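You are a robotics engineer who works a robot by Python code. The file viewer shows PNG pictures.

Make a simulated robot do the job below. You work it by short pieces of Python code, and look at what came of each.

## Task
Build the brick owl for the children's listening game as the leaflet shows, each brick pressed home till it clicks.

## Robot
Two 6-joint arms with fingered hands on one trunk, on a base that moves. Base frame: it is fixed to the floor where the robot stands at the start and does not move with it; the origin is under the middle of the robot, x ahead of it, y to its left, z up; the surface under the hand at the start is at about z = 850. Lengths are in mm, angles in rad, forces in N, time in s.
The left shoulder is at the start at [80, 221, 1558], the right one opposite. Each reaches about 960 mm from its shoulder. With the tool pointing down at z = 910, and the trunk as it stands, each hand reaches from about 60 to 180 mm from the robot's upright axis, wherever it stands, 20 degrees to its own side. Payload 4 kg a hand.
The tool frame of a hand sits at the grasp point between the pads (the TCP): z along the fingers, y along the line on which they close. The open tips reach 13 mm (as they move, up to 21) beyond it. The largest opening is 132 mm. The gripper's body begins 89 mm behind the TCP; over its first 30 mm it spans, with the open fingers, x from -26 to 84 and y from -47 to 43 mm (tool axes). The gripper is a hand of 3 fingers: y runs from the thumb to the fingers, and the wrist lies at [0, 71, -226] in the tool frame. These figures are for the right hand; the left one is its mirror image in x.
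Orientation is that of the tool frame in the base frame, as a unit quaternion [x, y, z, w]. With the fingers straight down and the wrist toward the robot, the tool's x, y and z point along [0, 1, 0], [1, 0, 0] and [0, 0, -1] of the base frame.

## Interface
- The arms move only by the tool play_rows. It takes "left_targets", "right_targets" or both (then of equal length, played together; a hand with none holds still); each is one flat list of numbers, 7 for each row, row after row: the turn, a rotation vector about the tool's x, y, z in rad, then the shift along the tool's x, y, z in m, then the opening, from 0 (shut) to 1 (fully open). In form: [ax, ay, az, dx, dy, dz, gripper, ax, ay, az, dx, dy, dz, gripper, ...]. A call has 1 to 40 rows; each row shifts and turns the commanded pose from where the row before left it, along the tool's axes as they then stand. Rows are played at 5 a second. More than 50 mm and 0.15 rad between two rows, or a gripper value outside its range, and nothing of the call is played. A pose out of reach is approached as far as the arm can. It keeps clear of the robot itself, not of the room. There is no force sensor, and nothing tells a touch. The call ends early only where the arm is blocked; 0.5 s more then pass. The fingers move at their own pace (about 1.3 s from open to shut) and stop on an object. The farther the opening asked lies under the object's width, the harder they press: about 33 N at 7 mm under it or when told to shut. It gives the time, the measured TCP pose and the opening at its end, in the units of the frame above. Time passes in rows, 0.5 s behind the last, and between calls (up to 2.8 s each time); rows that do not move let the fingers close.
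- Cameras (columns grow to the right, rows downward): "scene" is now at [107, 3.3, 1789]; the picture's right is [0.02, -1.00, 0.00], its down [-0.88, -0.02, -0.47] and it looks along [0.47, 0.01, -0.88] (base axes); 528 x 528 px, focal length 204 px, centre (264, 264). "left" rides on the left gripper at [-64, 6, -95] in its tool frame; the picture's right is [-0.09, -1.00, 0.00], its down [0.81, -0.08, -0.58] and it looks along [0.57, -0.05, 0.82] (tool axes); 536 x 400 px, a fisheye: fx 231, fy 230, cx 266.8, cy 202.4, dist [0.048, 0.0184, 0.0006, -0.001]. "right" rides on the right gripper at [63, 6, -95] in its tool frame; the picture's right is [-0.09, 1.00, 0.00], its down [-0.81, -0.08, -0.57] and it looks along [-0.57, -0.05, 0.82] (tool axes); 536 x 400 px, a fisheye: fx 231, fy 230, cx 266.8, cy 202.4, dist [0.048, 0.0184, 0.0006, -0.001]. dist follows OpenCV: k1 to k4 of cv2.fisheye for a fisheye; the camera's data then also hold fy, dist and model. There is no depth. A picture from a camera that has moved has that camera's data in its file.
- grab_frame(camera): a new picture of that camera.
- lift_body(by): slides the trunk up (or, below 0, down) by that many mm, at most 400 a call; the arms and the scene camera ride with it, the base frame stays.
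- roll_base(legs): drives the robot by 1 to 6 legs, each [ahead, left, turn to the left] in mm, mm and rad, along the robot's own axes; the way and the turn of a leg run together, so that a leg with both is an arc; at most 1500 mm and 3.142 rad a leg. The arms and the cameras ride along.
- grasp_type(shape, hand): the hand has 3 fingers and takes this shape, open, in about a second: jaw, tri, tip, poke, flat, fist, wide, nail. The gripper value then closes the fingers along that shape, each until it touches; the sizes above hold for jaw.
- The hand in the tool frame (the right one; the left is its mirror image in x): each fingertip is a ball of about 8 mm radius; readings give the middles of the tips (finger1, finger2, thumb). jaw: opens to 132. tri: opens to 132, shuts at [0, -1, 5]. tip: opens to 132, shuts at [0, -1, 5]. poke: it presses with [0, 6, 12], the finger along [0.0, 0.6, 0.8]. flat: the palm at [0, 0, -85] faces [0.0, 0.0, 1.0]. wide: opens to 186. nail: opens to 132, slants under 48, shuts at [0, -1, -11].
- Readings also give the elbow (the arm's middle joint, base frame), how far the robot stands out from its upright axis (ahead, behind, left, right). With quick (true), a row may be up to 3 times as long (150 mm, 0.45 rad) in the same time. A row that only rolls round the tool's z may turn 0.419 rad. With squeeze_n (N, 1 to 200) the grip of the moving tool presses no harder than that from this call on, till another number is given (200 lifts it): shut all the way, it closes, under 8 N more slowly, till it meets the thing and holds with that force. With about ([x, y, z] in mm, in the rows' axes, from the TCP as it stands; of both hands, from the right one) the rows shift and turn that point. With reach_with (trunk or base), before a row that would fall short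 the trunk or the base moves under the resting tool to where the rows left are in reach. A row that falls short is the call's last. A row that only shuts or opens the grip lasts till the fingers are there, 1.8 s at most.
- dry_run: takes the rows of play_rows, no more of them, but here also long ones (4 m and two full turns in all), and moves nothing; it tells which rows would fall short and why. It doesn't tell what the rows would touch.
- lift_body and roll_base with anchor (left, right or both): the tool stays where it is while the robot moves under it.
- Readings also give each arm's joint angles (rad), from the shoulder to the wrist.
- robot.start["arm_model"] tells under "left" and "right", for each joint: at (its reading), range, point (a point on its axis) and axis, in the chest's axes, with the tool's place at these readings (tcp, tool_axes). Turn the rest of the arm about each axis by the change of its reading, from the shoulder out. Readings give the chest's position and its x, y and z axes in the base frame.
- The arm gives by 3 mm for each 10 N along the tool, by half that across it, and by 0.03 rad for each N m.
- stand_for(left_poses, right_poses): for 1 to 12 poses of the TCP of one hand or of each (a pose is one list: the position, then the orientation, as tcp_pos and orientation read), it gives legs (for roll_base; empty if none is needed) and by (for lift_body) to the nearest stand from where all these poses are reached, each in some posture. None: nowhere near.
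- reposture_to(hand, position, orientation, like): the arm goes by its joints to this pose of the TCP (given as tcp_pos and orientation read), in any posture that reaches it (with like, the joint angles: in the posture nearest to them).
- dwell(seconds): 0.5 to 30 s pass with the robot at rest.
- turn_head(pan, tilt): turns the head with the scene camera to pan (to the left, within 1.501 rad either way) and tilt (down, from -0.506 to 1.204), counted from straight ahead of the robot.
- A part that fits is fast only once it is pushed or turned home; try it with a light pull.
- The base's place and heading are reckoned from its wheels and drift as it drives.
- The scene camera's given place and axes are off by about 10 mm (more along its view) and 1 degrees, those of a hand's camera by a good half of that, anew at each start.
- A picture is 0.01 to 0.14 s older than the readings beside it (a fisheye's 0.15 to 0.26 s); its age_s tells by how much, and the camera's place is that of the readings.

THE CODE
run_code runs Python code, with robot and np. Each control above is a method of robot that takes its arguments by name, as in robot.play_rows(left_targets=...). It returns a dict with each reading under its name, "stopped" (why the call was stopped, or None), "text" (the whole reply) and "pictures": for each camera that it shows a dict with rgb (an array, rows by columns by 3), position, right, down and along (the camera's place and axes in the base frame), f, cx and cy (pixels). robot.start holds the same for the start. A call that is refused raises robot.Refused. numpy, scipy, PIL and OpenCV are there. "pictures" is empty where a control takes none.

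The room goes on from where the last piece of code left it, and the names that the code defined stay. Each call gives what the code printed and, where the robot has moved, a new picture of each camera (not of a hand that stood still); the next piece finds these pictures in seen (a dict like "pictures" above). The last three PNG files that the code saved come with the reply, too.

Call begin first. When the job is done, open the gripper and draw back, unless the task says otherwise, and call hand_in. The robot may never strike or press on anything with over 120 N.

Request:
begin()

```text
The code runs in /workdir/runs/start0.
time_s: 0.0
left_tcp_pos: [443.1, 593.3, 941.1]
left_orientation: [0.707, 0.707, -0.002, 0.0]
left_gripper_width: 131.8
left_shape: jaw
left_fingertips: [[-12.5, 73.9, 4.7], [11.6, 74.0, 4.8], [0.5, -75.3, 4.6]]
left_joint angles: [0.714, 0.583, 0.0, 0.812, -0.463, -1.922, -0.756]
left_elbow: [259.7, 379.4, 1267.9]
right_tcp_pos: [599.7, -220.4, 943.6]
right_orientation: [0.707, 0.707, -0.001, -0.001]
right_gripper_width: 131.9
right_shape: jaw
right_fingertips: [[11.7, 74.4, 5.7], [-12.1, 73.5, 4.0], [0.1, -75.0, 3.8]]
right_joint angles: [0.0, 0.679, 0.0, 0.646, 0.0, -2.021, 0.0]
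right_elbow: [344.5, -222.6, 1290.3]
trunk travel left (down, up): [-811.0, 29.0]
robot x, y, heading: [1.7, -1.7, -0.001]
stands out: [726.0, 290.0, 649.0, 291.0]
chest position: [4.5, 2.0, 1558.0]
chest axes: [[1.0, 0.0, -0.0031], [0.0, 1.0, -0.001], [0.0031, 0.001, 1.0]]
head pan, tilt: [0.021, 1.082]
at 0 s; pictures: scene, right, left
```

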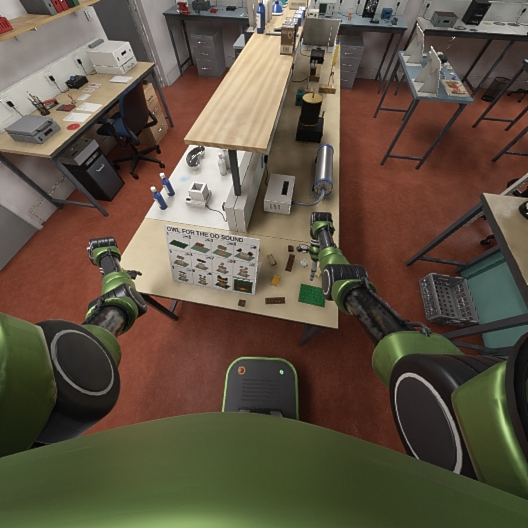

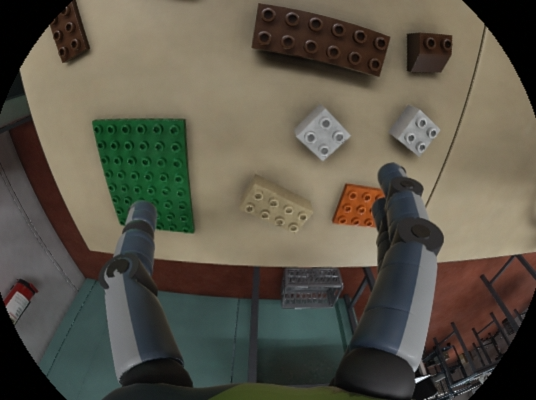

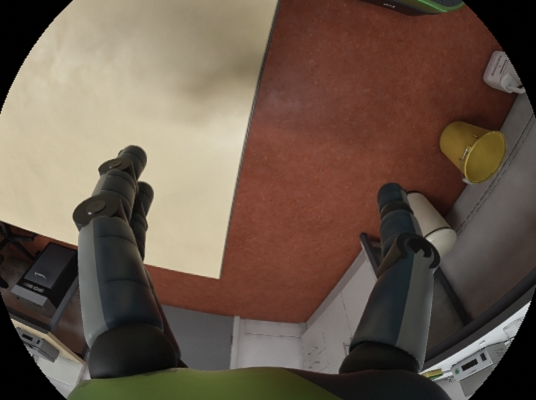

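```python
from PIL import Image
import cv2
print(robot.start.keys())
for k,v in robot.start.items():
    if k not in('pictures','text'): print(k,v)
for k,p in robot.start['pictures'].items():
    print(k,{a:b for a,b in p.items() if a!='rgb'})
p=robot.start['pictures']['scene']
Image.fromarray(p['rgb'][200:340,150:350]).resize((1200,840),Image.BICUBIC).save('a.png')
```

```text
dict_keys(['stopped', 'text', 'time_s', 'left_tcp_pos', 'left_orientation', 'left_gripper_width', 'left_shape', 'left_fingertips', 'left_joint angles', 'left_elbow', 'right_tcp_pos', 'right_orientation', 'right_gripper_width', 'right_shape', 'right_fingertips', 'right_joint angles', 'right_elbow', 'trunk travel left (down, up)', 'robot x, y, heading', 'stands out', 'chest position', 'chest axes', 'head pan, tilt', 'pictures', 'arm_model'])
stopped None
time_s 0.0
left_tcp_pos [443.1, 593.3, 941.1]
left_orientation [0.707, 0.707, -0.002, 0.0]
left_gripper_width 131.8
left_shape jaw
left_fingertips [[-12.5, 73.9, 4.7], [11.6, 74.0, 4.8], [0.5, -75.3, 4.6]]
left_joint angles [0.714, 0.583, 0.0, 0.812, -0.463, -1.922, -0.756]
left_elbow [259.7, 379.4, 1267.9]
right_tcp_pos [599.7, -220.4, 943.6]
right_orientation [0.707, 0.707, -0.001, -0.001]
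right_gripper_width 131.9
right_shape jaw
right_fingertips [[11.7, 74.4, 5.7], [-12.1, 73.5, 4.0], [0.1, -75.0, 3.8]]
right_joint angles [0.0, 0.679, 0.0, 0.646, 0.0, -2.021, 0.0]
right_elbow [344.5, -222.6, 1290.3]
trunk travel left (down, up) [-811.0, 29.0]
robot x, y, heading [1.7, -1.7, -0.001]
stands out [726.0, 290.0, 649.0, 291.0]
chest position [4.5, 2.0, 1558.0]
chest axes [[1.0, 0.0, -0.0031], [0.0, 1.0, -0.001], [0.0031, 0.001, 1.0]]
head pan, tilt [0.021, 1.082]
arm_model {'left': {'at': [0.71367, 0.58364, 0.0, 0.81193, -0.46321, -1.92143, -0.75625], 'range': [[-1.8675, 1.8675], [-1.15192, 2.16421], [0.0, 0.0], [0.03491, 2.56563], [-2.86234, 2.86234], [-2.00713, 2.00713], [-3.00197, 3.00197]], 'point': [[74.8, 219.2, 104.2], [75.1, 219.3, 0.6], [122.3, 259.9, -93.1], [256.2, 375.5, -290.7], [332.8, 441.8, -346.9], [506.1, 591.7, -386.7], [461.4, 591.8, -440.6]], 'axis': [[-0.0031, -0.001, 1.0], [0.6546, -0.756, 0.0013], [0.0, 0.0, 0.0], [0.6546, -0.756, 0.0013], [-0.7449, -0.6447, 0.1715], [0.528, -0.7269, -0.439], [0.6388, -0.0006, 0.7694]], 'slides': [False, False, False, False, False, False, False], 'tcp': [436.5, 591.9, -612.7], 'tool_axes': [[-0.0002, 1.0, 0.001], [1.0, 0.0002, 0.0052], [0.0052, 0.001, -1.0]]}, 'right': {'at': [0.0, 0.67911, 0.0, 0.64577, 0.0, -2.02109, 0.0], 'range': [[-1.8675, 1.8675], [-1.15192, 2.16421], [0.0, 0.0], [0.03491, 2.56563], [-2.86234, 2.86234], [-2.00713, 2.00713], [-3.00197, 3.00197]], 'point': [[74.8, -222.5, 103.8], [75.1, -222.4, 0.2], [146.1, -222.3, -87.2], [341.1, -222.1, -267.0], [438.2, -222.1, -330.1], [663.9, -222.0, -386.0], [619.2, -222.0, -439.9]], 'axis': [[0.0031, 0.001, -1.0], [0.0, -1.0, -0.001], [0.0, 0.0, 0.0], [0.0, -1.0, -0.001], [0.9707, 0.0002, -0.2404], [0.0, -1.0, -0.0009], [-0.6389, 0.0007, -0.7693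]], 'slides': [False, False, False, False, False, False, False], 'tcp': [594.4, -221.8, -612.0], 'tool_axes': [[0.0, 1.0, 0.0009], [1.0, 0.0, 0.0051], [0.0051, 0.0009, -1.0]]}}
scene {'position': array([ 107. ,    3.3, 1789. ]), 'right': array([ 2.120e-02, -9.998e-01,  9.000e-04]), 'down': array([-0.8842, -0.0192, -0.4667]), 'along': array([ 0.4666,  0.0091, -0.8844]), 'f': 203.6, 'cx': 264.0, 'cy': 264.0, 'age_s': 0.125}
right {'position': array([ 606. , -156.2, 1038.3]), 'right': array([ 0.9957, -0.0928, -0.0017]), 'down': array([-0.075 , -0.814 ,  0.5759]), 'along': array([-0.0548, -0.5733, -0.8175]), 'f': 231.0, 'cx': 266.8, 'cy': 202.4, 'fy': 230.0, 'dist': array([ 0.048 ,  0.0184,  0.0006, -0.001 ]), 'model': 'fisheye', 'age_s': 0.17}
left {'position': array([ 449.3,  531. , 1036.9]), 'right': array([-0.9957, -0.0931,  0.0025]), 'down': array([-0.0748,  0.8155,  0.5739]), 'along': array([-0.0554,  0.5711, -0.819 ]), 'f': 231.0, 'cx': 266.8, 'cy': 202.4, 'fy': 230.0, 'dist': array([ 0.048 ,  0.0184,  0.0006, -0.001 ]), 'model': 'fisheye', 'age_s': 0.214}
at 0 s; pictures: a.png
```

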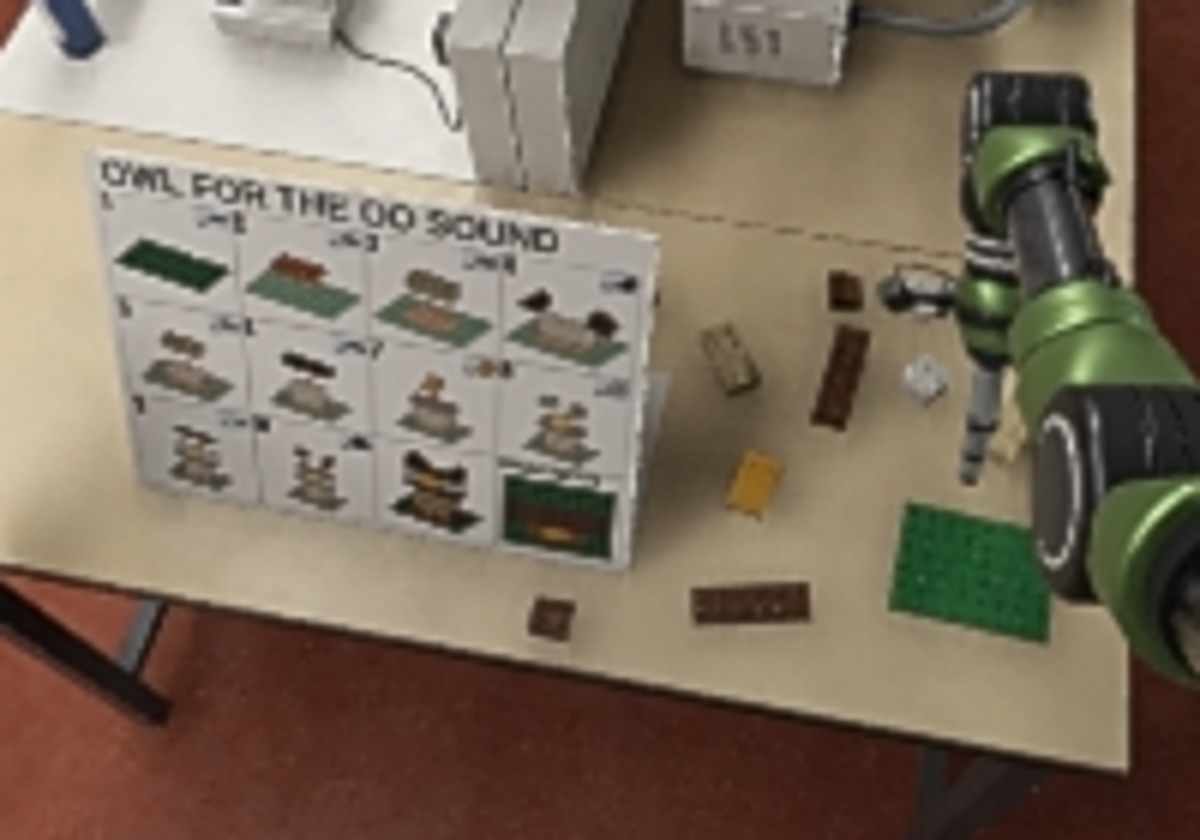

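```python
from scipy.spatial.transform import Rotation as Rot
import time
np.set_printoptions(precision=2,suppress=True,linewidth=150)
def rays(p,uv):
    uv=np.atleast_2d(np.array(uv,float))
    if 'dist' in p:
        x=(uv[:,0]-p['cx'])/p['f']; y=(uv[:,1]-p['cy'])/p['fy']
        td=np.hypot(x,y); th=td.copy(); k=p['dist']
        for i in range(20):
            g=th*(1+k[0]*th**2+k[1]*th**4+k[2]*th**6+k[3]*th**8)-td
            dg=1+3*k[0]*th**2+5*k[1]*th**4+7*k[2]*th**6+9*k[3]*th**8
            th-=g/dg
        s=np.sin(th)/np.maximum(td,1e-9)
        d=np.c_[x*s,y*s,np.cos(th)]
    else:
        d=np.c_[(uv[:,0]-p['cx'])/p['f'],(uv[:,1]-p['cy'])/p['f'],np.ones(len(uv))]
        d/=np.linalg.norm(d,axis=1)[:,None]
    return d@np.array([p['right'],p['down'],p['along']])
def hit(p,uv,z):
    d=rays(p,uv); o=np.array(p['position'])
    return o+d*((z-o[2])/d[:,2])[:,None]
def proj(p,X):
    X=np.atleast_2d(np.array(X,float))
    c=(X-p['position'])@np.array([p['right'],p['down'],p['along']]).T
    if 'dist' in p:
        r=np.hypot(c[:,0],c[:,1]); th=np.arctan2(r,c[:,2]); k=p['dist']
        td=th*(1+k[0]*th**2+k[1]*th**4+k[2]*th**6+k[3]*th**8)
        s=td/np.maximum(r,1e-9)
        return np.c_[p['cx']+p['f']*c[:,0]*s,p['cy']+p['fy']*c[:,1]*s]
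    return np.c_[p['cx']+p['f']*c[:,0]/c[:,2],p['cy']+p['f']*c[:,1]/c[:,2]]
def ortho(p,z,x0,x1,y0,y1,s=4):
    # picture up = +x, left = +y
    xs=np.arange(x1,x0,-1/s); ys=np.arange(y1,y0,-1/s)
    X,Y=np.meshgrid(xs,ys,indexing='ij')
    uv=proj(p,np.c_[X.ravel(),Y.ravel(),np.full(X.size,z)]).reshape(X.shape+(2,)).astype(np.float32)
    return cv2.remap(p['rgb'],uv[...,0],uv[...,1],cv2.INTER_CUBIC)
S0=robot.start['pictures']
def sp(u,v): return (150+u/6-0.5,200+v/6-0.5)
for n,uv in dict(lbl=(140,492),lbr=(630,570),tr=(1128,770),tl=(0,565),green=(970,570),b1=(552,618),b2=(750,603),yel=(755,482),tan=(730,358),b3=(840,378),b4=(845,290),wh=(925,380),box=(760,75),post=(520,190)).items():
    print(n,hit(S0['scene'],sp(*uv),850))
print(rays(S0['scene'],[sp(90,150),sp(658,235)]))
Image.fromarray(ortho(S0['right'],850,400,750,-350,-50,3)).save('a.png')
Image.fromarray(ortho(S0['scene'],850,300,900,-400,700,1)).save('b.png')
```

```text
lbl [[493.91 465.36 850.  ]]
lbr [[434.79  55.32 850.  ]]
tr [[ 286.56 -322.81  850.  ]]
tl [[428.08 563.57 850.  ]]
green [[ 440.69 -218.52  850.  ]]
b1 [[393.75 115.23 850.  ]]
b2 [[409.38 -41.23 850.  ]]
yel [[513.97 -45.7  850.  ]]
tan [[632.08 -24.27 850.  ]]
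b3 [[ 614.18 -120.34  850.  ]]
b4 [[ 705.   -128.24  850.  ]]
wh [[ 613.8  -194.37  850.  ]]
box [[958.31 -52.84 850.  ]]
post [[810.49 176.04 850.  ]]
[[ 0.56  0.44 -0.7 ]
 [ 0.57  0.03 -0.82]]
at 0 s; pictures: a.png, b.png
```

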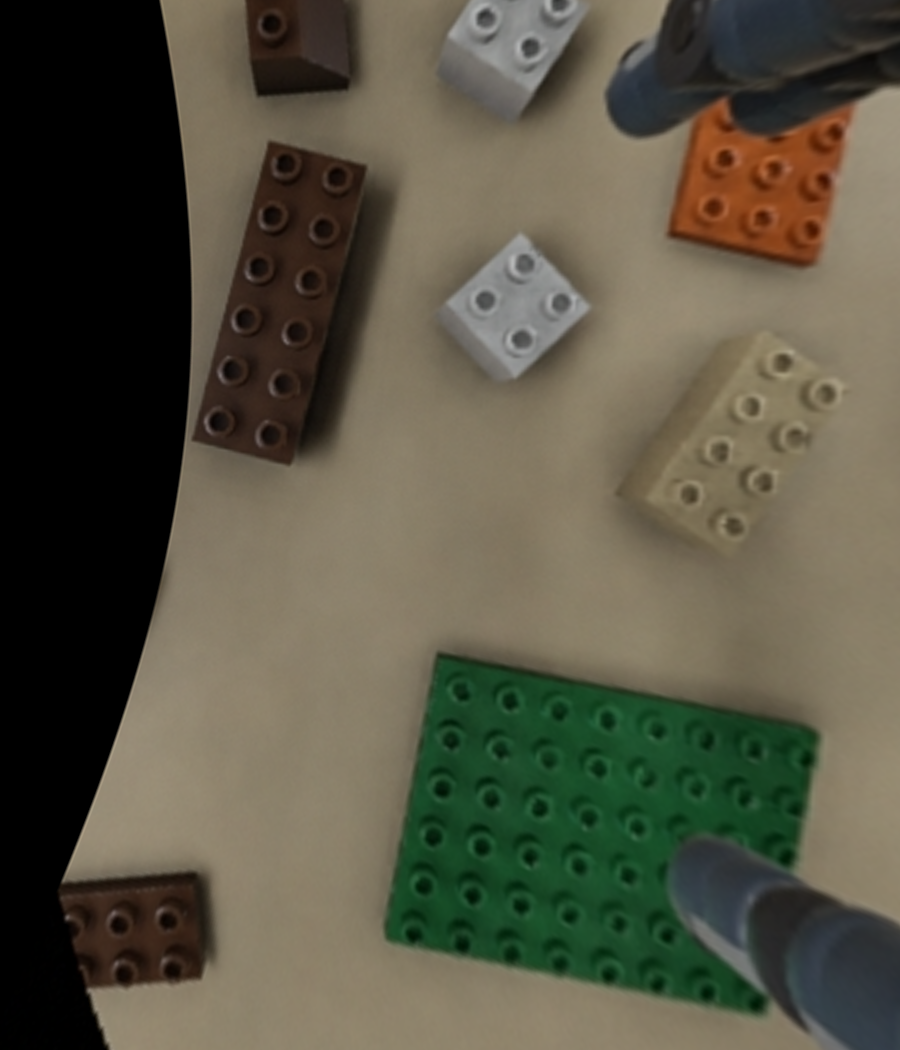

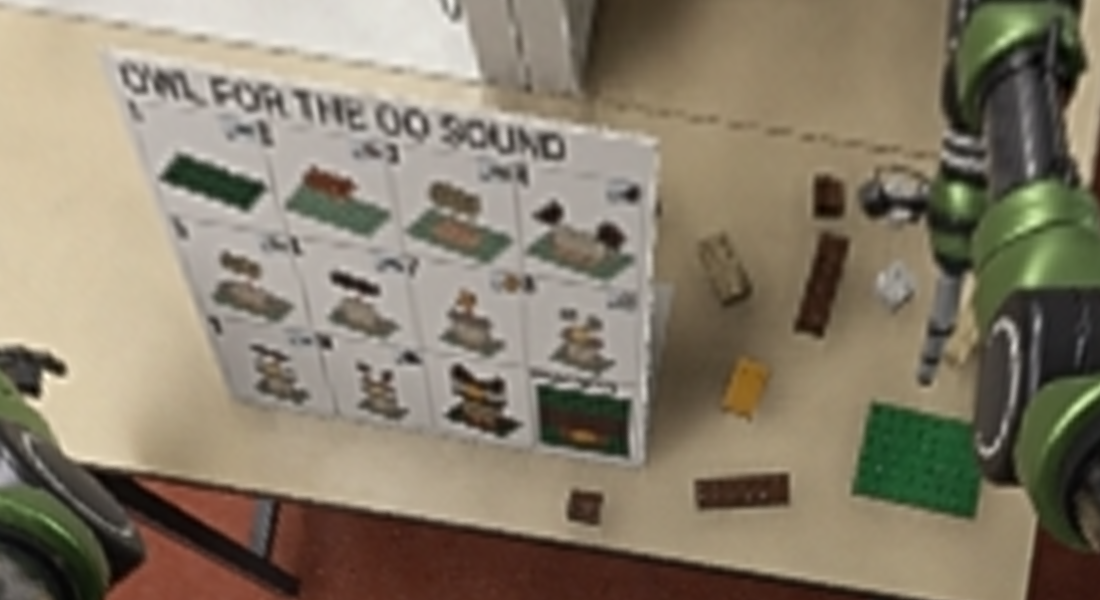

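```python
from scipy.optimize import least_squares
AM=robot.start['arm_model']
last=dict(robot.start)
def fk(h,q):
    m=AM[h]; R=np.eye(3); t=np.zeros(3); pts=[]
    for i in range(7):
        p=np.array(m['point'][i]); pts.append(R@p+t)
        if i==2: continue
        a=np.array(m['axis'][i]); a=a/np.linalg.norm(a)
        Ri=Rot.from_rotvec(a*(q[i]-m['at'][i])).as_matrix()
        t=t+R@(p-Ri@p); R=R@Ri
    return R@np.array(m['tcp'])+t, R@np.array(m['tool_axes']).T, np.array(pts)
def ik(h,P,Rm,q0=None,chest=None):
    if chest is None: chest=np.array(last['chest position'])
    C=np.array(last['chest axes']).T
    Pc=C.T@(np.array(P)-chest); Rc=C.T@Rm
    rg=np.array(AM[h]['range']); idx=[0,1,3,4,5,6]
    if q0 is None: q0=last[h+'_joint angles']
    x0=np.clip(np.array(q0)[idx],rg[idx,0]+1e-3,rg[idx,1]-1e-3)
    def f(x):
        q=np.zeros(7); q[idx]=x
        p,R,_=fk(h,q)
        return np.r_[p-Pc,200*Rot.from_matrix(R.T@Rc).as_rotvec()]
    s=least_squares(f,x0,bounds=(rg[idx,0],rg[idx,1]),max_nfev=60)
    q=np.zeros(7); q[idx]=s.x
    return q,np.linalg.norm(s.fun)
R0=np.array([[0,1,0],[1,0,0],[0,0,-1.]]).T
def Rz(d): return Rot.from_euler('z',d,degrees=True).as_matrix()
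def Rdown(d): return Rz(d)@R0
for dz in (0,-150,-300):
  ch=np.array([4.5,2,1558+dz])
  print('dz',dz)
  q=None
  for yaw in (0,30,60,90,120,150):
    q,e=ik('right',[440,-218,880],Rdown(yaw),q,ch); print(yaw,q,round(e,1))
  q=None
  for yaw in (-30,-60,-90,-120,-150):
    q,e=ik('right',[440,-218,880],Rdown(yaw),q,ch); print(yaw,q,round(e,1))
```

```text
dz 0
0 [-0.01  0.13  0.    1.27  0.   -2.01  0.01] 24.6
30 [-0.08  0.12  0.    1.29 -0.31 -2.01 -0.5 ] 10.8
60 [-0.16  0.08  0.    1.37 -0.55 -1.88 -0.94] 0.0
90 [-0.2  -0.01  0.    1.47 -0.68 -1.61 -1.34] 0.0
120 [-0.19 -0.11  0.    1.57 -0.69 -1.27 -1.76] 0.0
150 [-0.13 -0.19  0.    1.65 -0.51 -0.93 -2.3 ] 0.0
-30 [ 0.07  0.12  0.    1.29  0.32 -2.01  0.51] 10.2
-60 [ 0.15  0.07  0.    1.37  0.56 -1.87  0.95] 0.0
-90 [ 0.19 -0.02  0.    1.47  0.68 -1.6   1.35] 0.0
-120 [ 0.18 -0.12  0.    1.57  0.69 -1.27  1.77] 0.0
-150 [ 0.11 -0.19  0.    1.65  0.5  -0.92  2.31] 0.0
dz -150
0 [-0.01  0.93  0.    0.03  0.   -2.01  0.01] 132.4
30 [-0.07  0.94  0.    0.03 -0.3  -2.01 -0.48] 132.7
60 [-0.17  0.94  0.    0.03 -0.55 -2.   -0.84] 141.5
90 [-0.23  0.93  0.    0.03 -0.72 -1.82 -1.22] 160.7
120 [-0.25  0.92  0.    0.03 -0.77 -1.59 -1.63] 183.9
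150 [-0.2   0.94  0.    0.03 -0.62 -1.31 -2.18] 206.3
-30 [ 0.06  0.94  0.    0.03  0.3  -2.01  0.49] 132.8
-60 [ 0.16  0.94  0.    0.03  0.55 -2.    0.85] 141.9
-90 [ 0.22  0.93  0.    0.03  0.72 -1.81  1.23] 161.3
-120 [ 0.24  0.92  0.    0.03  0.77 -1.58  1.64] 184.6
-150 [ 0.18  0.94  0.    0.03  0.61 -1.31  2.2 ] 206.8
dz -300
0 [-0.01  1.08  0.    0.03  0.01 -2.01  0.01] 231.9
30 [ 0.    1.11  0.    0.03 -0.36 -2.01 -0.83] 220.8
60 [-0.08  1.13  0.    0.03 -0.58 -2.01 -1.24] 208.1
90 [-0.17  1.14  0.    0.03 -0.73 -2.01 -1.53] 211.6
120 [-0.2   1.15  0.    0.03 -0.73 -1.87 -1.9 ] 232.8
150 [-0.15  1.17  0.    0.03 -0.5  -1.63 -2.42] 253.2
-30 [-0.01  1.11  0.    0.03  0.36 -2.01  0.84] 220.4
-60 [ 0.07  1.13  0.    0.03  0.59 -2.01  1.25] 208.0
-90 [ 0.16  1.14  0.    0.03  0.73 -2.01  1.54] 212.0
-120 [ 0.19  1.15  0.    0.03  0.73 -1.86  1.91] 233.4
-150 [ 0.13  1.17  0.    0.03  0.49 -1.63  2.44] 253.7
at 0 s; pictures: none, as the robot has not moved
```

```python
def ikm(h,P,Rm,chest=None):
    best=None
    for q0 in (last[h+'_joint angles'],[0,0,0,1.5,0.5,-1.5,1.0],[0,0,0,1.5,-0.5,-1.5,-1.0],[0,0,0,1.7,0.3,-0.9,2.4],[0,0,0,1.7,-0.3,-0.9,-2.4]):
        q,e=ik(h,P,Rm,q0,chest)
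        if best is None or e<best[1]-0.01: best=(q,e)
        if e<0.01: break
    return best
for dz in (25,-100):
  ch=np.array([4.5,2,1558+dz])
  for P in ([440,-218,880],[440,-218,1040],[700,-218,880]):
    print('dz',dz,P)
    for yaw in (0,30,60,90,120,-90):
      q,e=ikm('right',P,Rdown(yaw),ch); print('  ',yaw,q,round(e,1))
```

```text
dz 25 [440, -218, 880]
   0 [-0.01  0.18  0.    1.15  0.   -2.01  0.01] 6.3
   30 [-0.09  0.16  0.    1.18 -0.3  -1.98 -0.46] 0.0
   60 [-0.16  0.1   0.    1.27 -0.54 -1.81 -0.9 ] 0.0
   90 [-0.2   0.    0.    1.37 -0.68 -1.55 -1.29] 0.0
   120 [-0.19 -0.1   0.    1.48 -0.71 -1.22 -1.7 ] 0.0
   -90 [ 0.19  0.    0.    1.38  0.68 -1.54  1.3 ] 0.0
dz 25 [440, -218, 1040]
   0 [-0.01 -0.14  0.    1.89  0.01 -2.01  0.01] 98.6
   30 [-0.05 -0.11  0.    1.88 -0.36 -2.01 -0.67] 82.3
   60 [-0.13 -0.04  0.    1.85  2.52  2.01  1.95] 39.2
   90 [-0.2  -0.02  0.    1.88 -0.73 -1.91 -1.6 ] 0.0
   120 [-0.19 -0.12  0.    1.98 -0.65 -1.59 -2.  ] 0.0
   -90 [ 0.19 -0.03  0.    1.88  0.73 -1.9   1.61] 0.0
dz 25 [700, -218, 880]
   0 [-0.    0.83  0.    0.21  0.   -1.45  0.  ] 81.9
   30 [-0.05  0.82  0.    0.21 -0.3  -1.41 -0.37] 77.7
   60 [-0.08  0.81  0.    0.21 -0.56 -1.27 -0.72] 65.6
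   90 [-0.1   0.79  0.    0.21 -0.78 -1.06 -1.05] 48.1
   120 [-0.1   0.77  0.    0.21 -0.91 -0.79 -1.39] 28.7
   -90 [ 0.1   0.79  0.    0.21  0.78 -1.06  1.05] 47.7
dz -100 [440, -218, 880]
   0 [-0.01 -0.09  0.    1.75  0.   -2.01  0.01] 81.9
   30 [-0.05 -0.06  0.    1.74 -0.35 -2.01 -0.63] 66.0
   60 [-0.14 -0.    0.    1.73  2.54  2.01  2.01] 23.8
   90 [-0.2  -0.04  0.    1.79 -0.71 -1.84 -1.53] 0.0
   120 [-0.19 -0.13  0.    1.88 -0.66 -1.5  -1.94] 0.0
   -90 [ 0.19 -0.04  0.    1.79  0.71 -1.83  1.54] 0.0
dz -100 [440, -218, 1040]
   0 [-0.01 -0.28  0.    2.28  0.01 -2.01  0.01] 152.7
   30 [-0.03 -0.21  0.    2.26 -0.42 -2.01 -0.79] 135.3
   60 [-0.12 -0.09  0.    2.21 -0.71 -2.01 -1.41] 90.2
   90 [-0.19  0.    0.    2.19 -0.81 -2.01 -1.86] 32.7
   120 [-0.19  0.    0.    2.24 -0.69 -1.89 -2.25] 0.0
   -90 [ 0.18  0.    0.    2.19  0.81 -2.01  1.87] 31.2
dz -100 [700, -218, 880]
   0 [-0.    0.99  0.    0.21  0.   -1.76  0.  ] 36.0
   30 [-0.05  0.98  0.    0.21 -0.3  -1.71 -0.43] 31.2
   60 [-0.09  0.97  0.    0.21 -0.55 -1.56 -0.84] 17.5
   90 [-0.12  0.86  0.    0.42 -0.7  -1.42 -1.29] 0.0
   120 [-0.11  0.63  0.    0.84 -0.67 -1.23 -1.83] 0.0
   -90 [ 0.11  0.85  0.    0.43  0.7  -1.42  1.3 ] 0.0
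at 0 s; pictures: none, as the robot has not moved
```

```python
def meas(h,r=None):
    r=r or last
    return np.array(r[h+'_tcp_pos'],float),Rot.from_quat(r[h+'_orientation']).as_matrix()
cmd={h:meas(h) for h in('left','right')}
grip={'left':1.0,'right':1.0}
def upd(r):
    for k,v in r.items():
        if k!='pictures': last[k]=v
    return r
def mkrows(h,way,step=40,rstep=0.12,start=None,g0=None):
    # way: list of (P,R,g) ; None keeps
    P,R=start or cmd[h]; g=grip[h] if g0 is None else g0; rows=[]; poses=[]
    for w in way:
        P1=P if w[0] is None else np.array(w[0],float); R1=R if w[1] is None else w[1]
        if len(w)>2 and w[2] is not None: g=w[2]
        st=w[3] if len(w)>3 else step
        a=Rot.from_matrix(R.T@R1).as_rotvec()
        n=int(max(1,np.ceil(np.linalg.norm(P1-P)/st-1e-6),np.ceil(np.linalg.norm(a)/rstep)))
        dP=(P1-P)/n; dR=Rot.from_rotvec(a/n).as_matrix()
        for i in range(n):
            rows.append(list(a/n)+list(R.T@dP/1000)+[float(g)])
            P=P+dP; R=R@dR; poses.append((P,R))
    return rows,poses,g
def flat(rows): return [float(x) for r in rows for x in r]
def dry(h,way,**k):
    rows,poses,g=mkrows(h,way,**k)
    q=last[h+'_joint angles']; worst=0
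    for P,R in poses:
        q,e=ik(h,P,R,q); worst=max(worst,e)
    print('rows',len(rows),'my ik worst',round(worst,1),q)
    if len(rows)<=40: print(robot.dry_run(**{h+'_targets':flat(rows)})['text'])
def move(h,way,step=40,rstep=0.12,quiet=False,**kw):
    rows,poses,g=mkrows(h,way,step,rstep)
    for i in range(0,len(rows),40):
        r=upd(robot.play_rows(**{h+'_targets':flat(rows[i:i+40])},**kw))
        cmd[h]=poses[min(i+40,len(rows))-1]; grip[h]=g
        if r['stopped'] or 'short' in r['text']:
            print('!!!',r['text']); break
    P,R=meas(h)
    if not quiet: print(h,'t',r['time_s'],'pos',P,'err',P-cmd[h][0],'rot err(deg)',np.degrees(Rot.from_matrix(R@cmd[h][1].T).as_rotvec()),'w',r[h+'_gripper_width'])
    return r
def Rtilt(yaw,pitch):
    # hand heading yaw; then tilt about tool y
    return Rdown(yaw)@Rot.from_euler('y',pitch,degrees=True).as_matrix()
Rv=Rtilt(-98,24); print(Rv, Rv@np.array([.57,-.05,.82]))
way=[([380,600,945],Rdown(-45)),([370,560,1020],Rdown(-98)),([400,450,1050],Rv),([450,265,1040],Rv)]
dry('left',way)
```

```text
[[ 0.9  -0.14  0.4 ]
 [-0.13 -0.99 -0.06]
 [ 0.41  0.   -0.91]] [ 0.85 -0.07 -0.52]
rows 24 my ik worst 0.0 [-0.05 -0.29  0.    2.14 -0.67 -1.41 -1.55]
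every row is in reach
left fingertips at the last pose, as now bent (base frame): [[429.0, 192.0, 1031.0], [450.0, 189.0, 1041.0], [460.0, 338.0, 1038.0]]
at 0 s; pictures: scene
```

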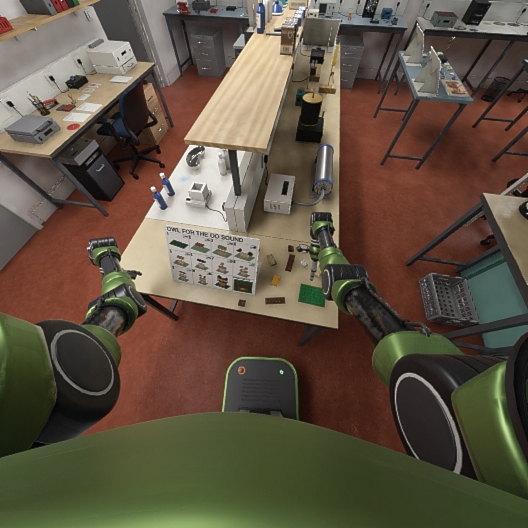

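```python
r=move('left',way)
print(r['text'])
```

```text
left t 5.6 pos [ 447.6  264.3 1038.7] err [-2.4 -0.7 -1.3] rot err(deg) [ 0.28 -0.22 -0.03] w 131.8
time_s: 5.6
left_tcp_pos: [447.6, 264.3, 1038.7]
left_orientation: [0.975, -0.069, 0.209, 0.012]
left_gripper_width: 131.8
left_shape: jaw
left_fingertips: [[-12.5, 73.9, 4.7], [11.6, 74.0, 4.8], [0.5, -75.3, 4.6]]
left_joint angles: [-0.054, -0.3, 0.0, 2.145, -0.677, -1.405, -1.541]
left_elbow: [6.1, 224.0, 1188.8]
right_tcp_pos: [599.4, -220.3, 942.3]
right_orientation: [0.707, 0.707, -0.001, -0.001]
right_gripper_width: 131.9
right_shape: jaw
right_fingertips: [[11.7, 74.4, 5.7], [-12.1, 73.5, 4.0], [0.1, -75.0, 3.8]]
right_joint angles: [0.0, 0.684, 0.0, 0.635, 0.0, -2.018, 0.0]
right_elbow: [345.4, -220.5, 1291.6]
left joints allow a turn about the tool's z of: [1.047, -0.873]
trunk travel left (down, up): [-811.0, 29.0]
robot x, y, heading: [1.7, -1.7, -0.001]
stands out: [725.0, 290.0, 352.0, 292.0]
chest position: [4.1, -0.2, 1557.8]
chest axes: [[1.0, 0.0, -0.0021], [0.0, 1.0, -0.0001], [0.0021, 0.0001, 1.0]]
head pan, tilt: [0.021, 1.082]
at 6 s; pictures: scene, left
```

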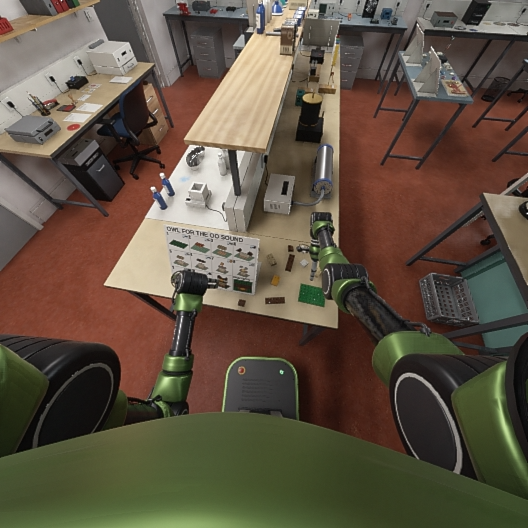

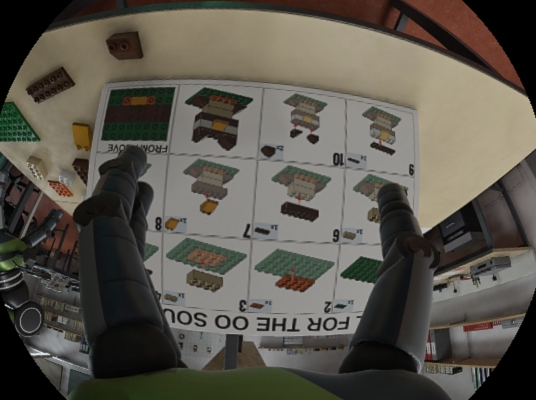

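```python
L0=seen['left']
def tri(obs):
    A=np.zeros((3,3)); b=np.zeros(3)
    for p,uv in obs:
        d=rays(p,uv)[0]; M=np.eye(3)-np.outer(d,d); A+=M; b+=M@p['position']
    X=np.linalg.solve(A,b)
    return X,[float(np.round(np.linalg.norm(proj(p,X)[0]-uv),2)) for p,uv in obs]
print(tri([(L0,(106,82)),(S0['scene'],sp(630,570))]),hit(L0,(106,82),850))
print(tri([(L0,(418,82)),(S0['scene'],sp(140,492))]),hit(L0,(418,82),850))
Image.fromarray(L0['rgb'][::-1,::-1]).resize((1608,1200),Image.BICUBIC).save('a.png')
```

```text
(array([446.06,  56.38, 856.21]), [10.01, 2.66]) [[462.64  48.21 850.  ]]
(array([542.96, 525.38, 728.87]), [0.51, 0.18]) [[479.99 443.12 850.  ]]
at 6 s; pictures: a.png
```

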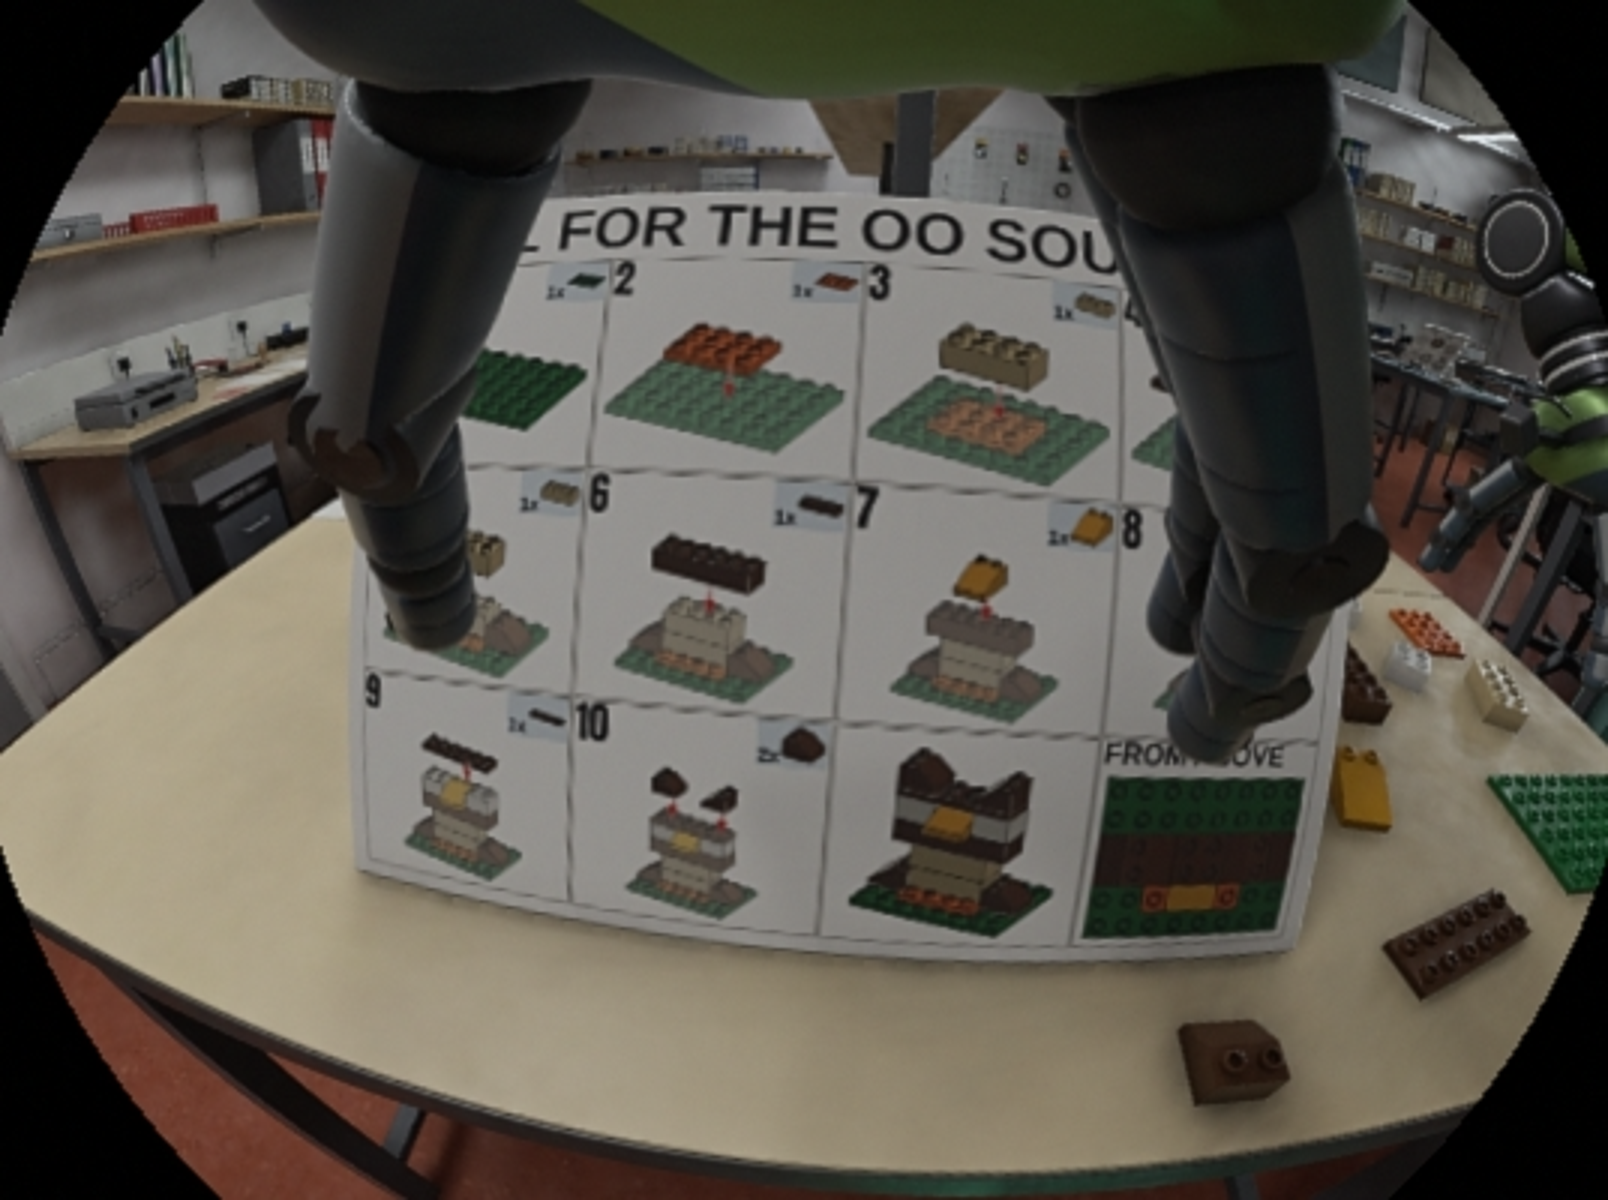

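```python
def lp(u,v): return (535-((u+.5)/3-.5),399-((v+.5)/3-.5))
gp={(1,0):(570,903),(2,0):(820,935),(3,0):(1074,944),(4,0):(1285,935),(0,0):(367,863),(0,1):(364,671),(1,1):(573,700),(2,1):(835,721),(3,1):(1103,736),(1,2):(587,468),(2,2):(853,481),(3,2):(1118,504),(1,3):(612,260),(2,3):(867,262),(3,3):(1124,286)}
def lf(x):
    o=x[:3]; R=Rot.from_rotvec(x[3:6]).as_matrix()
    return o,R
def res(x):
    o,R=lf(x); out=[]
    for (i,j),uv in gp.items():
        out+=list(proj(L0,o+R@np.array([i*x[6],j*x[7],0]))[0]-lp(*uv))
    out.append((o[2]-857)); out.append((R[2,0])*100)
    return out
Ri=np.array([[-.14,-.99,0],[.52,-.07,.85],[0,0,0]]); Ri[2]=np.cross(Ri[0],Ri[1])
s=least_squares(res,np.r_[490,460,857,Rot.from_matrix(Ri.T).as_rotvec(),100,85]); print(s.x,np.abs(s.fun).max())
LO,LR=lf(s.x); LW,LH=s.x[6:8]; print(LR)
def leaf(p,a0,a1,b0,b1,sc=3):
    A,B=np.meshgrid(np.arange(a0,a1,1/sc),np.arange(b1,b0,-1/sc))
    X=LO+np.c_[A.ravel(),B.ravel(),np.zeros(A.size)]@LR.T
    uv=proj(p,X).reshape(A.shape+(2,)).astype(np.float32)
    return cv2.remap(p['rgb'],uv[...,0],uv[...,1],cv2.INTER_CUBIC)
Image.fromarray(leaf(L0,-20,420,-20,320)).save('a.png')
for c in [(0,0),(4*LW,0),(0,300),(4*LW,300)]:
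    X=LO+LR@np.r_[c,0]; print(X,(proj(S0['scene'],X)[0]-[150,200]+.5)*6)
```

```text
[522.6  449.91 857.     0.76  -0.88  -1.53 100.21  86.72] 1.1360348235460265
[[-0.14  0.5  -0.85]
 [-0.99 -0.07  0.12]
 [ 0.01  0.86  0.51]]
[522.6  449.91 857.  ] [162.92 457.41]
[467.28  52.9  859.11] [634.25 528.11]
[ 672.92  430.34 1115.88] [ 98.93 111.84]
[ 617.6    33.33 1117.99] [657.92 183.06]
at 6 s; pictures: a.png
```

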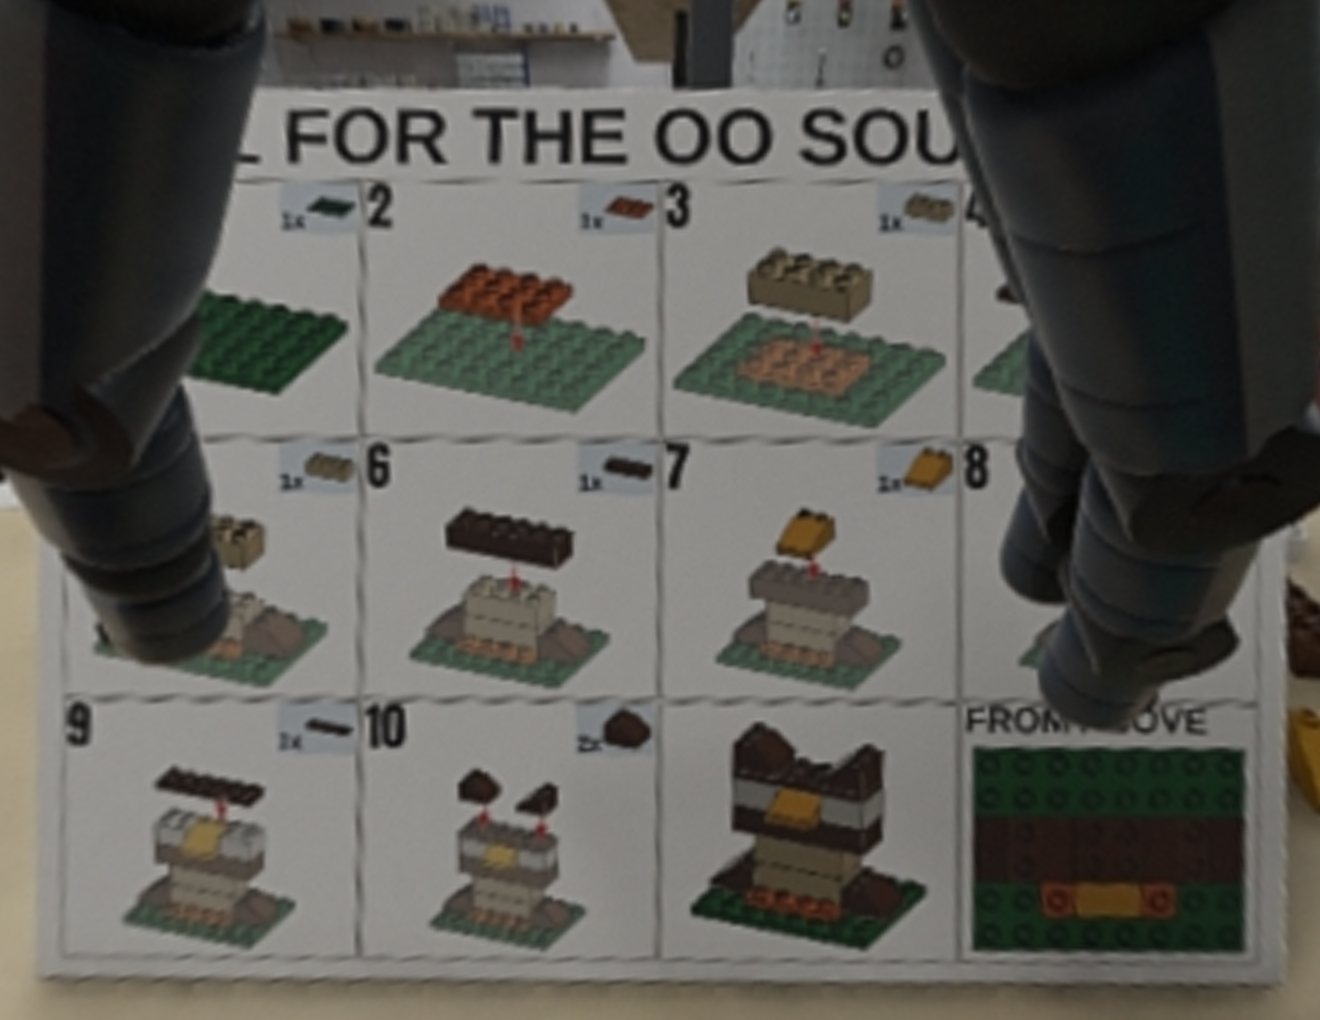

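```python
upd(robot.grasp_type(shape='wide',hand='left'))
CAM={'left':np.array([-64,6,-95.]),'right':np.array([63,6,-95.])}
def grab(c):
    r=robot.grab_frame(camera=c); upd(r); return r['pictures'][c]
def lview(a,b,d):
    c=LO+LR@np.array([a,b,d]); 
    move('left',[(c-Rv@CAM['left'],Rv)])
    robot.dwell(seconds=0.5)
    return grab('left')
LV={}
LV['r']=lview(330,150,205)
LV['l']=lview(70,150,205)
Image.fromarray(leaf(LV['r'],-20,420,-20,320)).save('a.png')
Image.fromarray(leaf(LV['l'],-20,420,-20,320)).save('b.png')
```

```text
left t 8.3 pos [ 472.5  131.7 1030.8] err [-1.58  1.03 -0.2 ] rot err(deg) [ 0.3   0.03 -0.03] w 183.8
left t 11.7 pos [ 508.6  388.5 1029.4] err [-1.36  0.32 -0.23] rot err(deg) [ 0.41 -0.09  0.  ] w 183.8
at 12 s; pictures: scene, left, a.png, b.png
```

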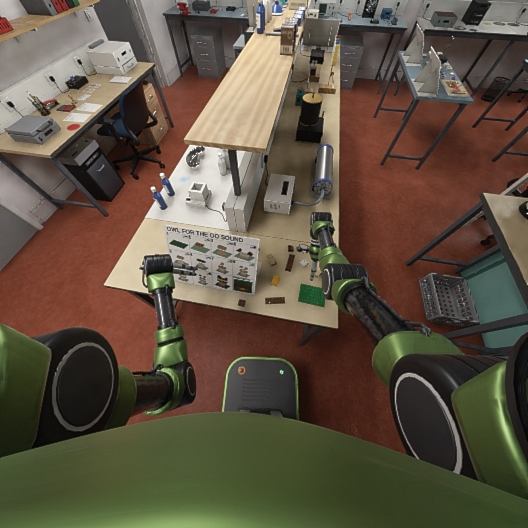

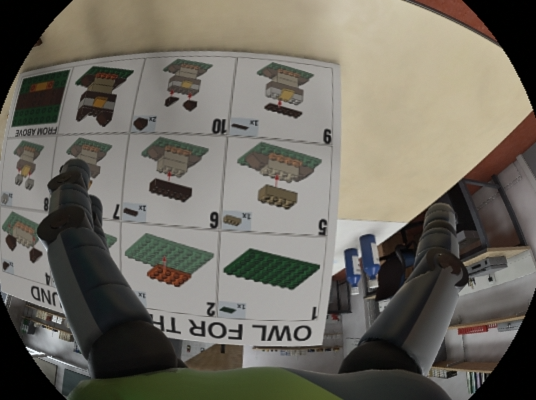

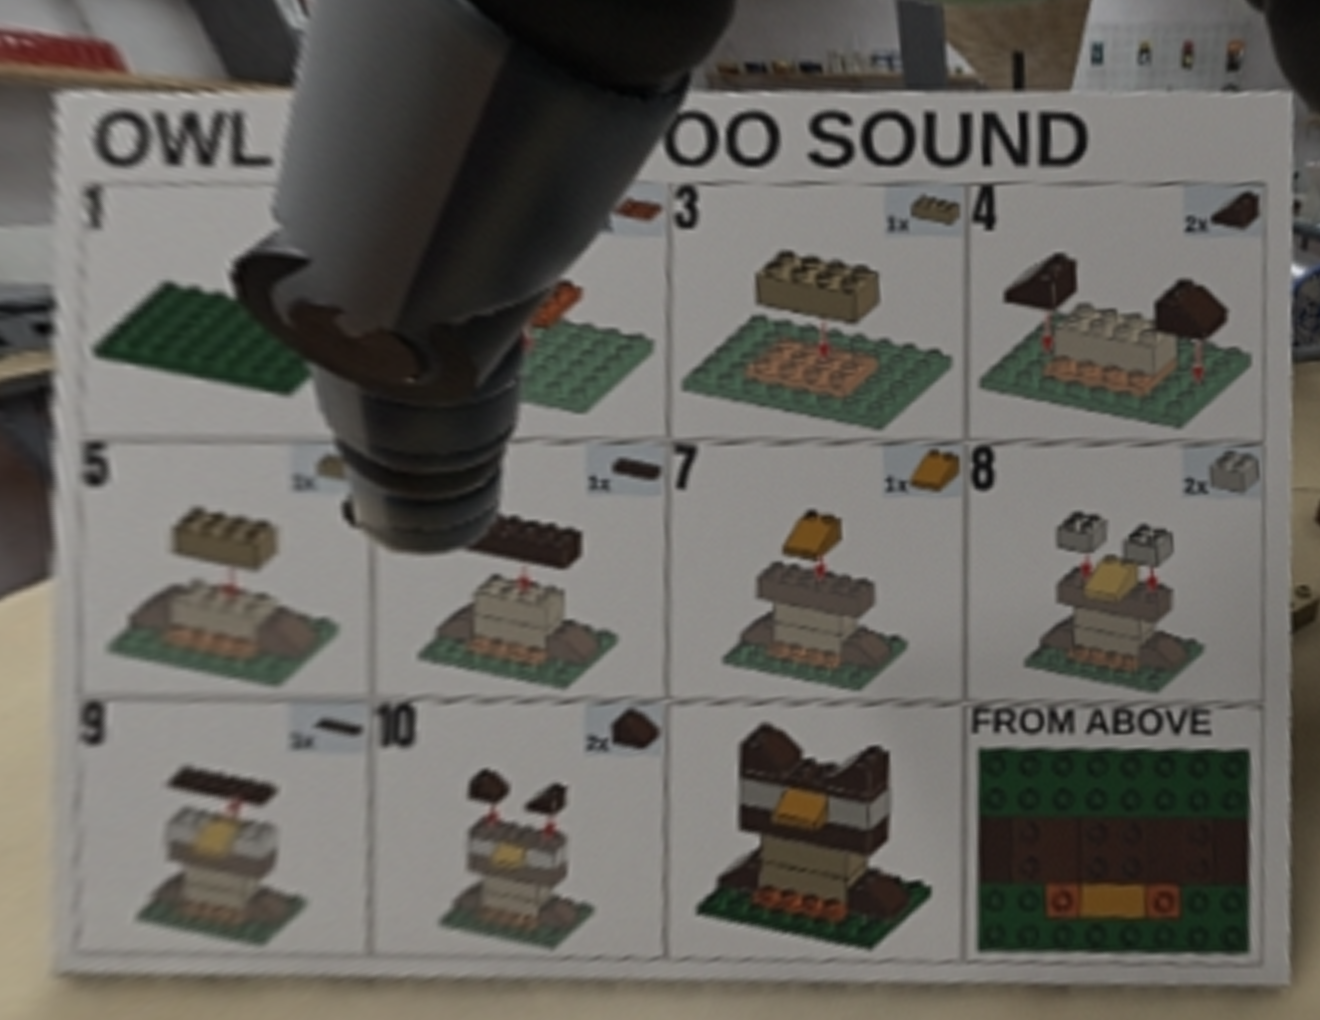

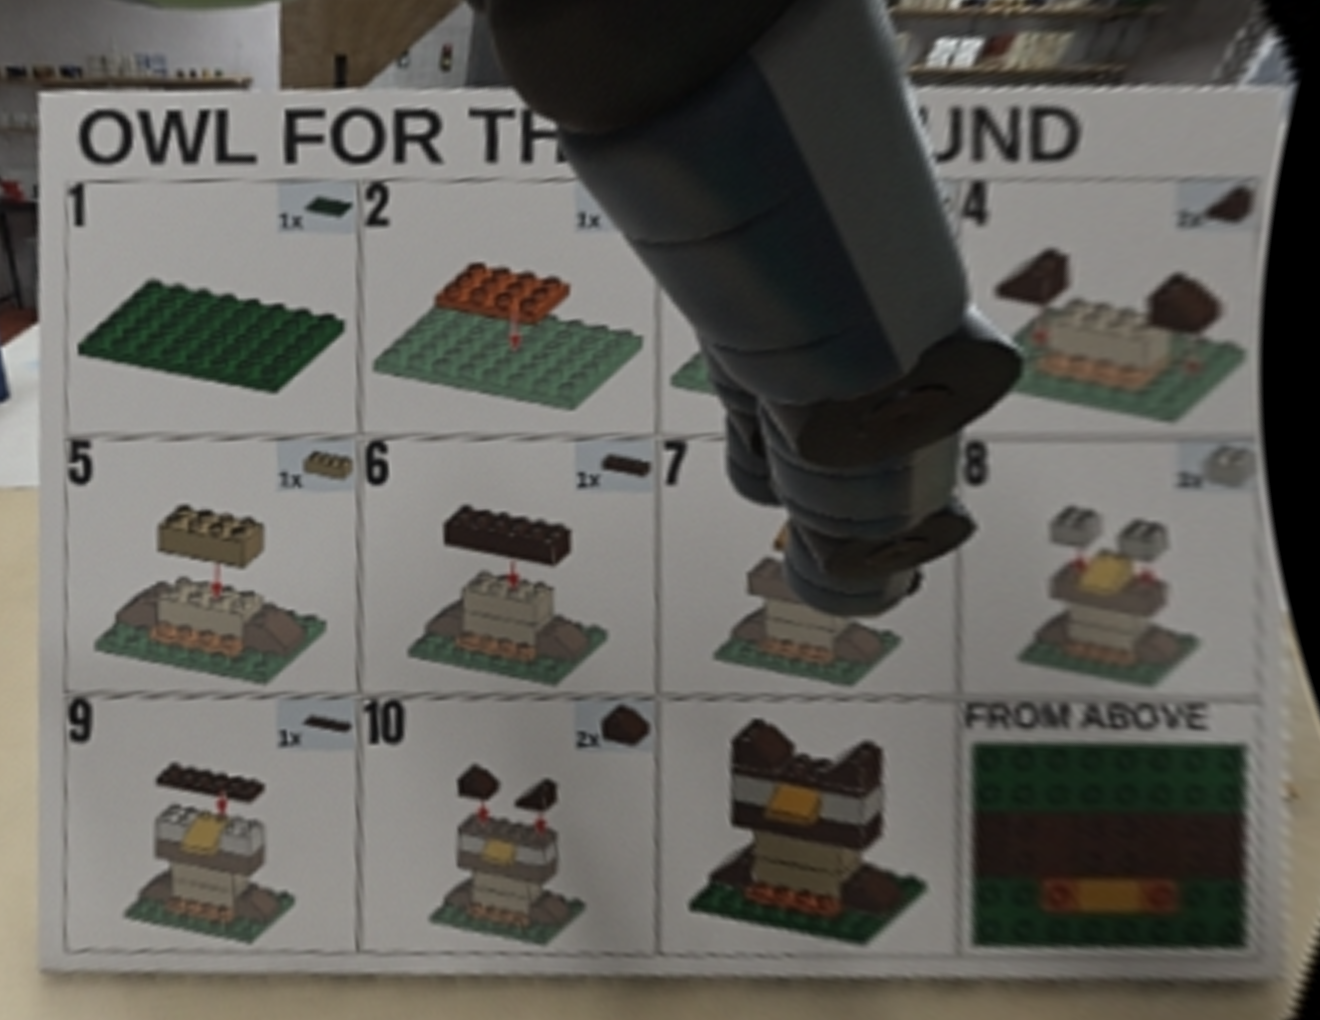

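```python
def boost(im,g=0.6):
    x=(im/255.)**g; return (np.clip(x*1.1,0,1)*255).astype(np.uint8)
LV['a']=lview(330,215,158)
LV['b']=lview(300,110,158)
LV['c']=lview(270,55,158)
Image.fromarray(boost(leaf(LV['a'],200,402,172,262,8))).save('a.png')
Image.fromarray(boost(leaf(LV['b'],200,402,85,175,8))).save('b.png')
Image.fromarray(boost(leaf(LV['c'],200,402,0,90,8))).save('c.png')
```

```text
left t 14.5 pos [ 546.7  119.5 1063.1] err [-0.1  -1.21 -0.24] rot err(deg) [0.28 0.03 0.09] w 183.8
left t 16.9 pos [498.1 155.8 974.7] err [-0.23 -1.47  2.12] rot err(deg) [ 0.29 -0.08 -0.02] w 183.8
left t 18.2 pos [472.  188.7 924.7] err [-2.91 -1.87 -0.26] rot err(deg) [ 0.18 -0.07 -0.05] w 183.8
at 19 s; pictures: scene, left, a.png, b.png, c.png
```

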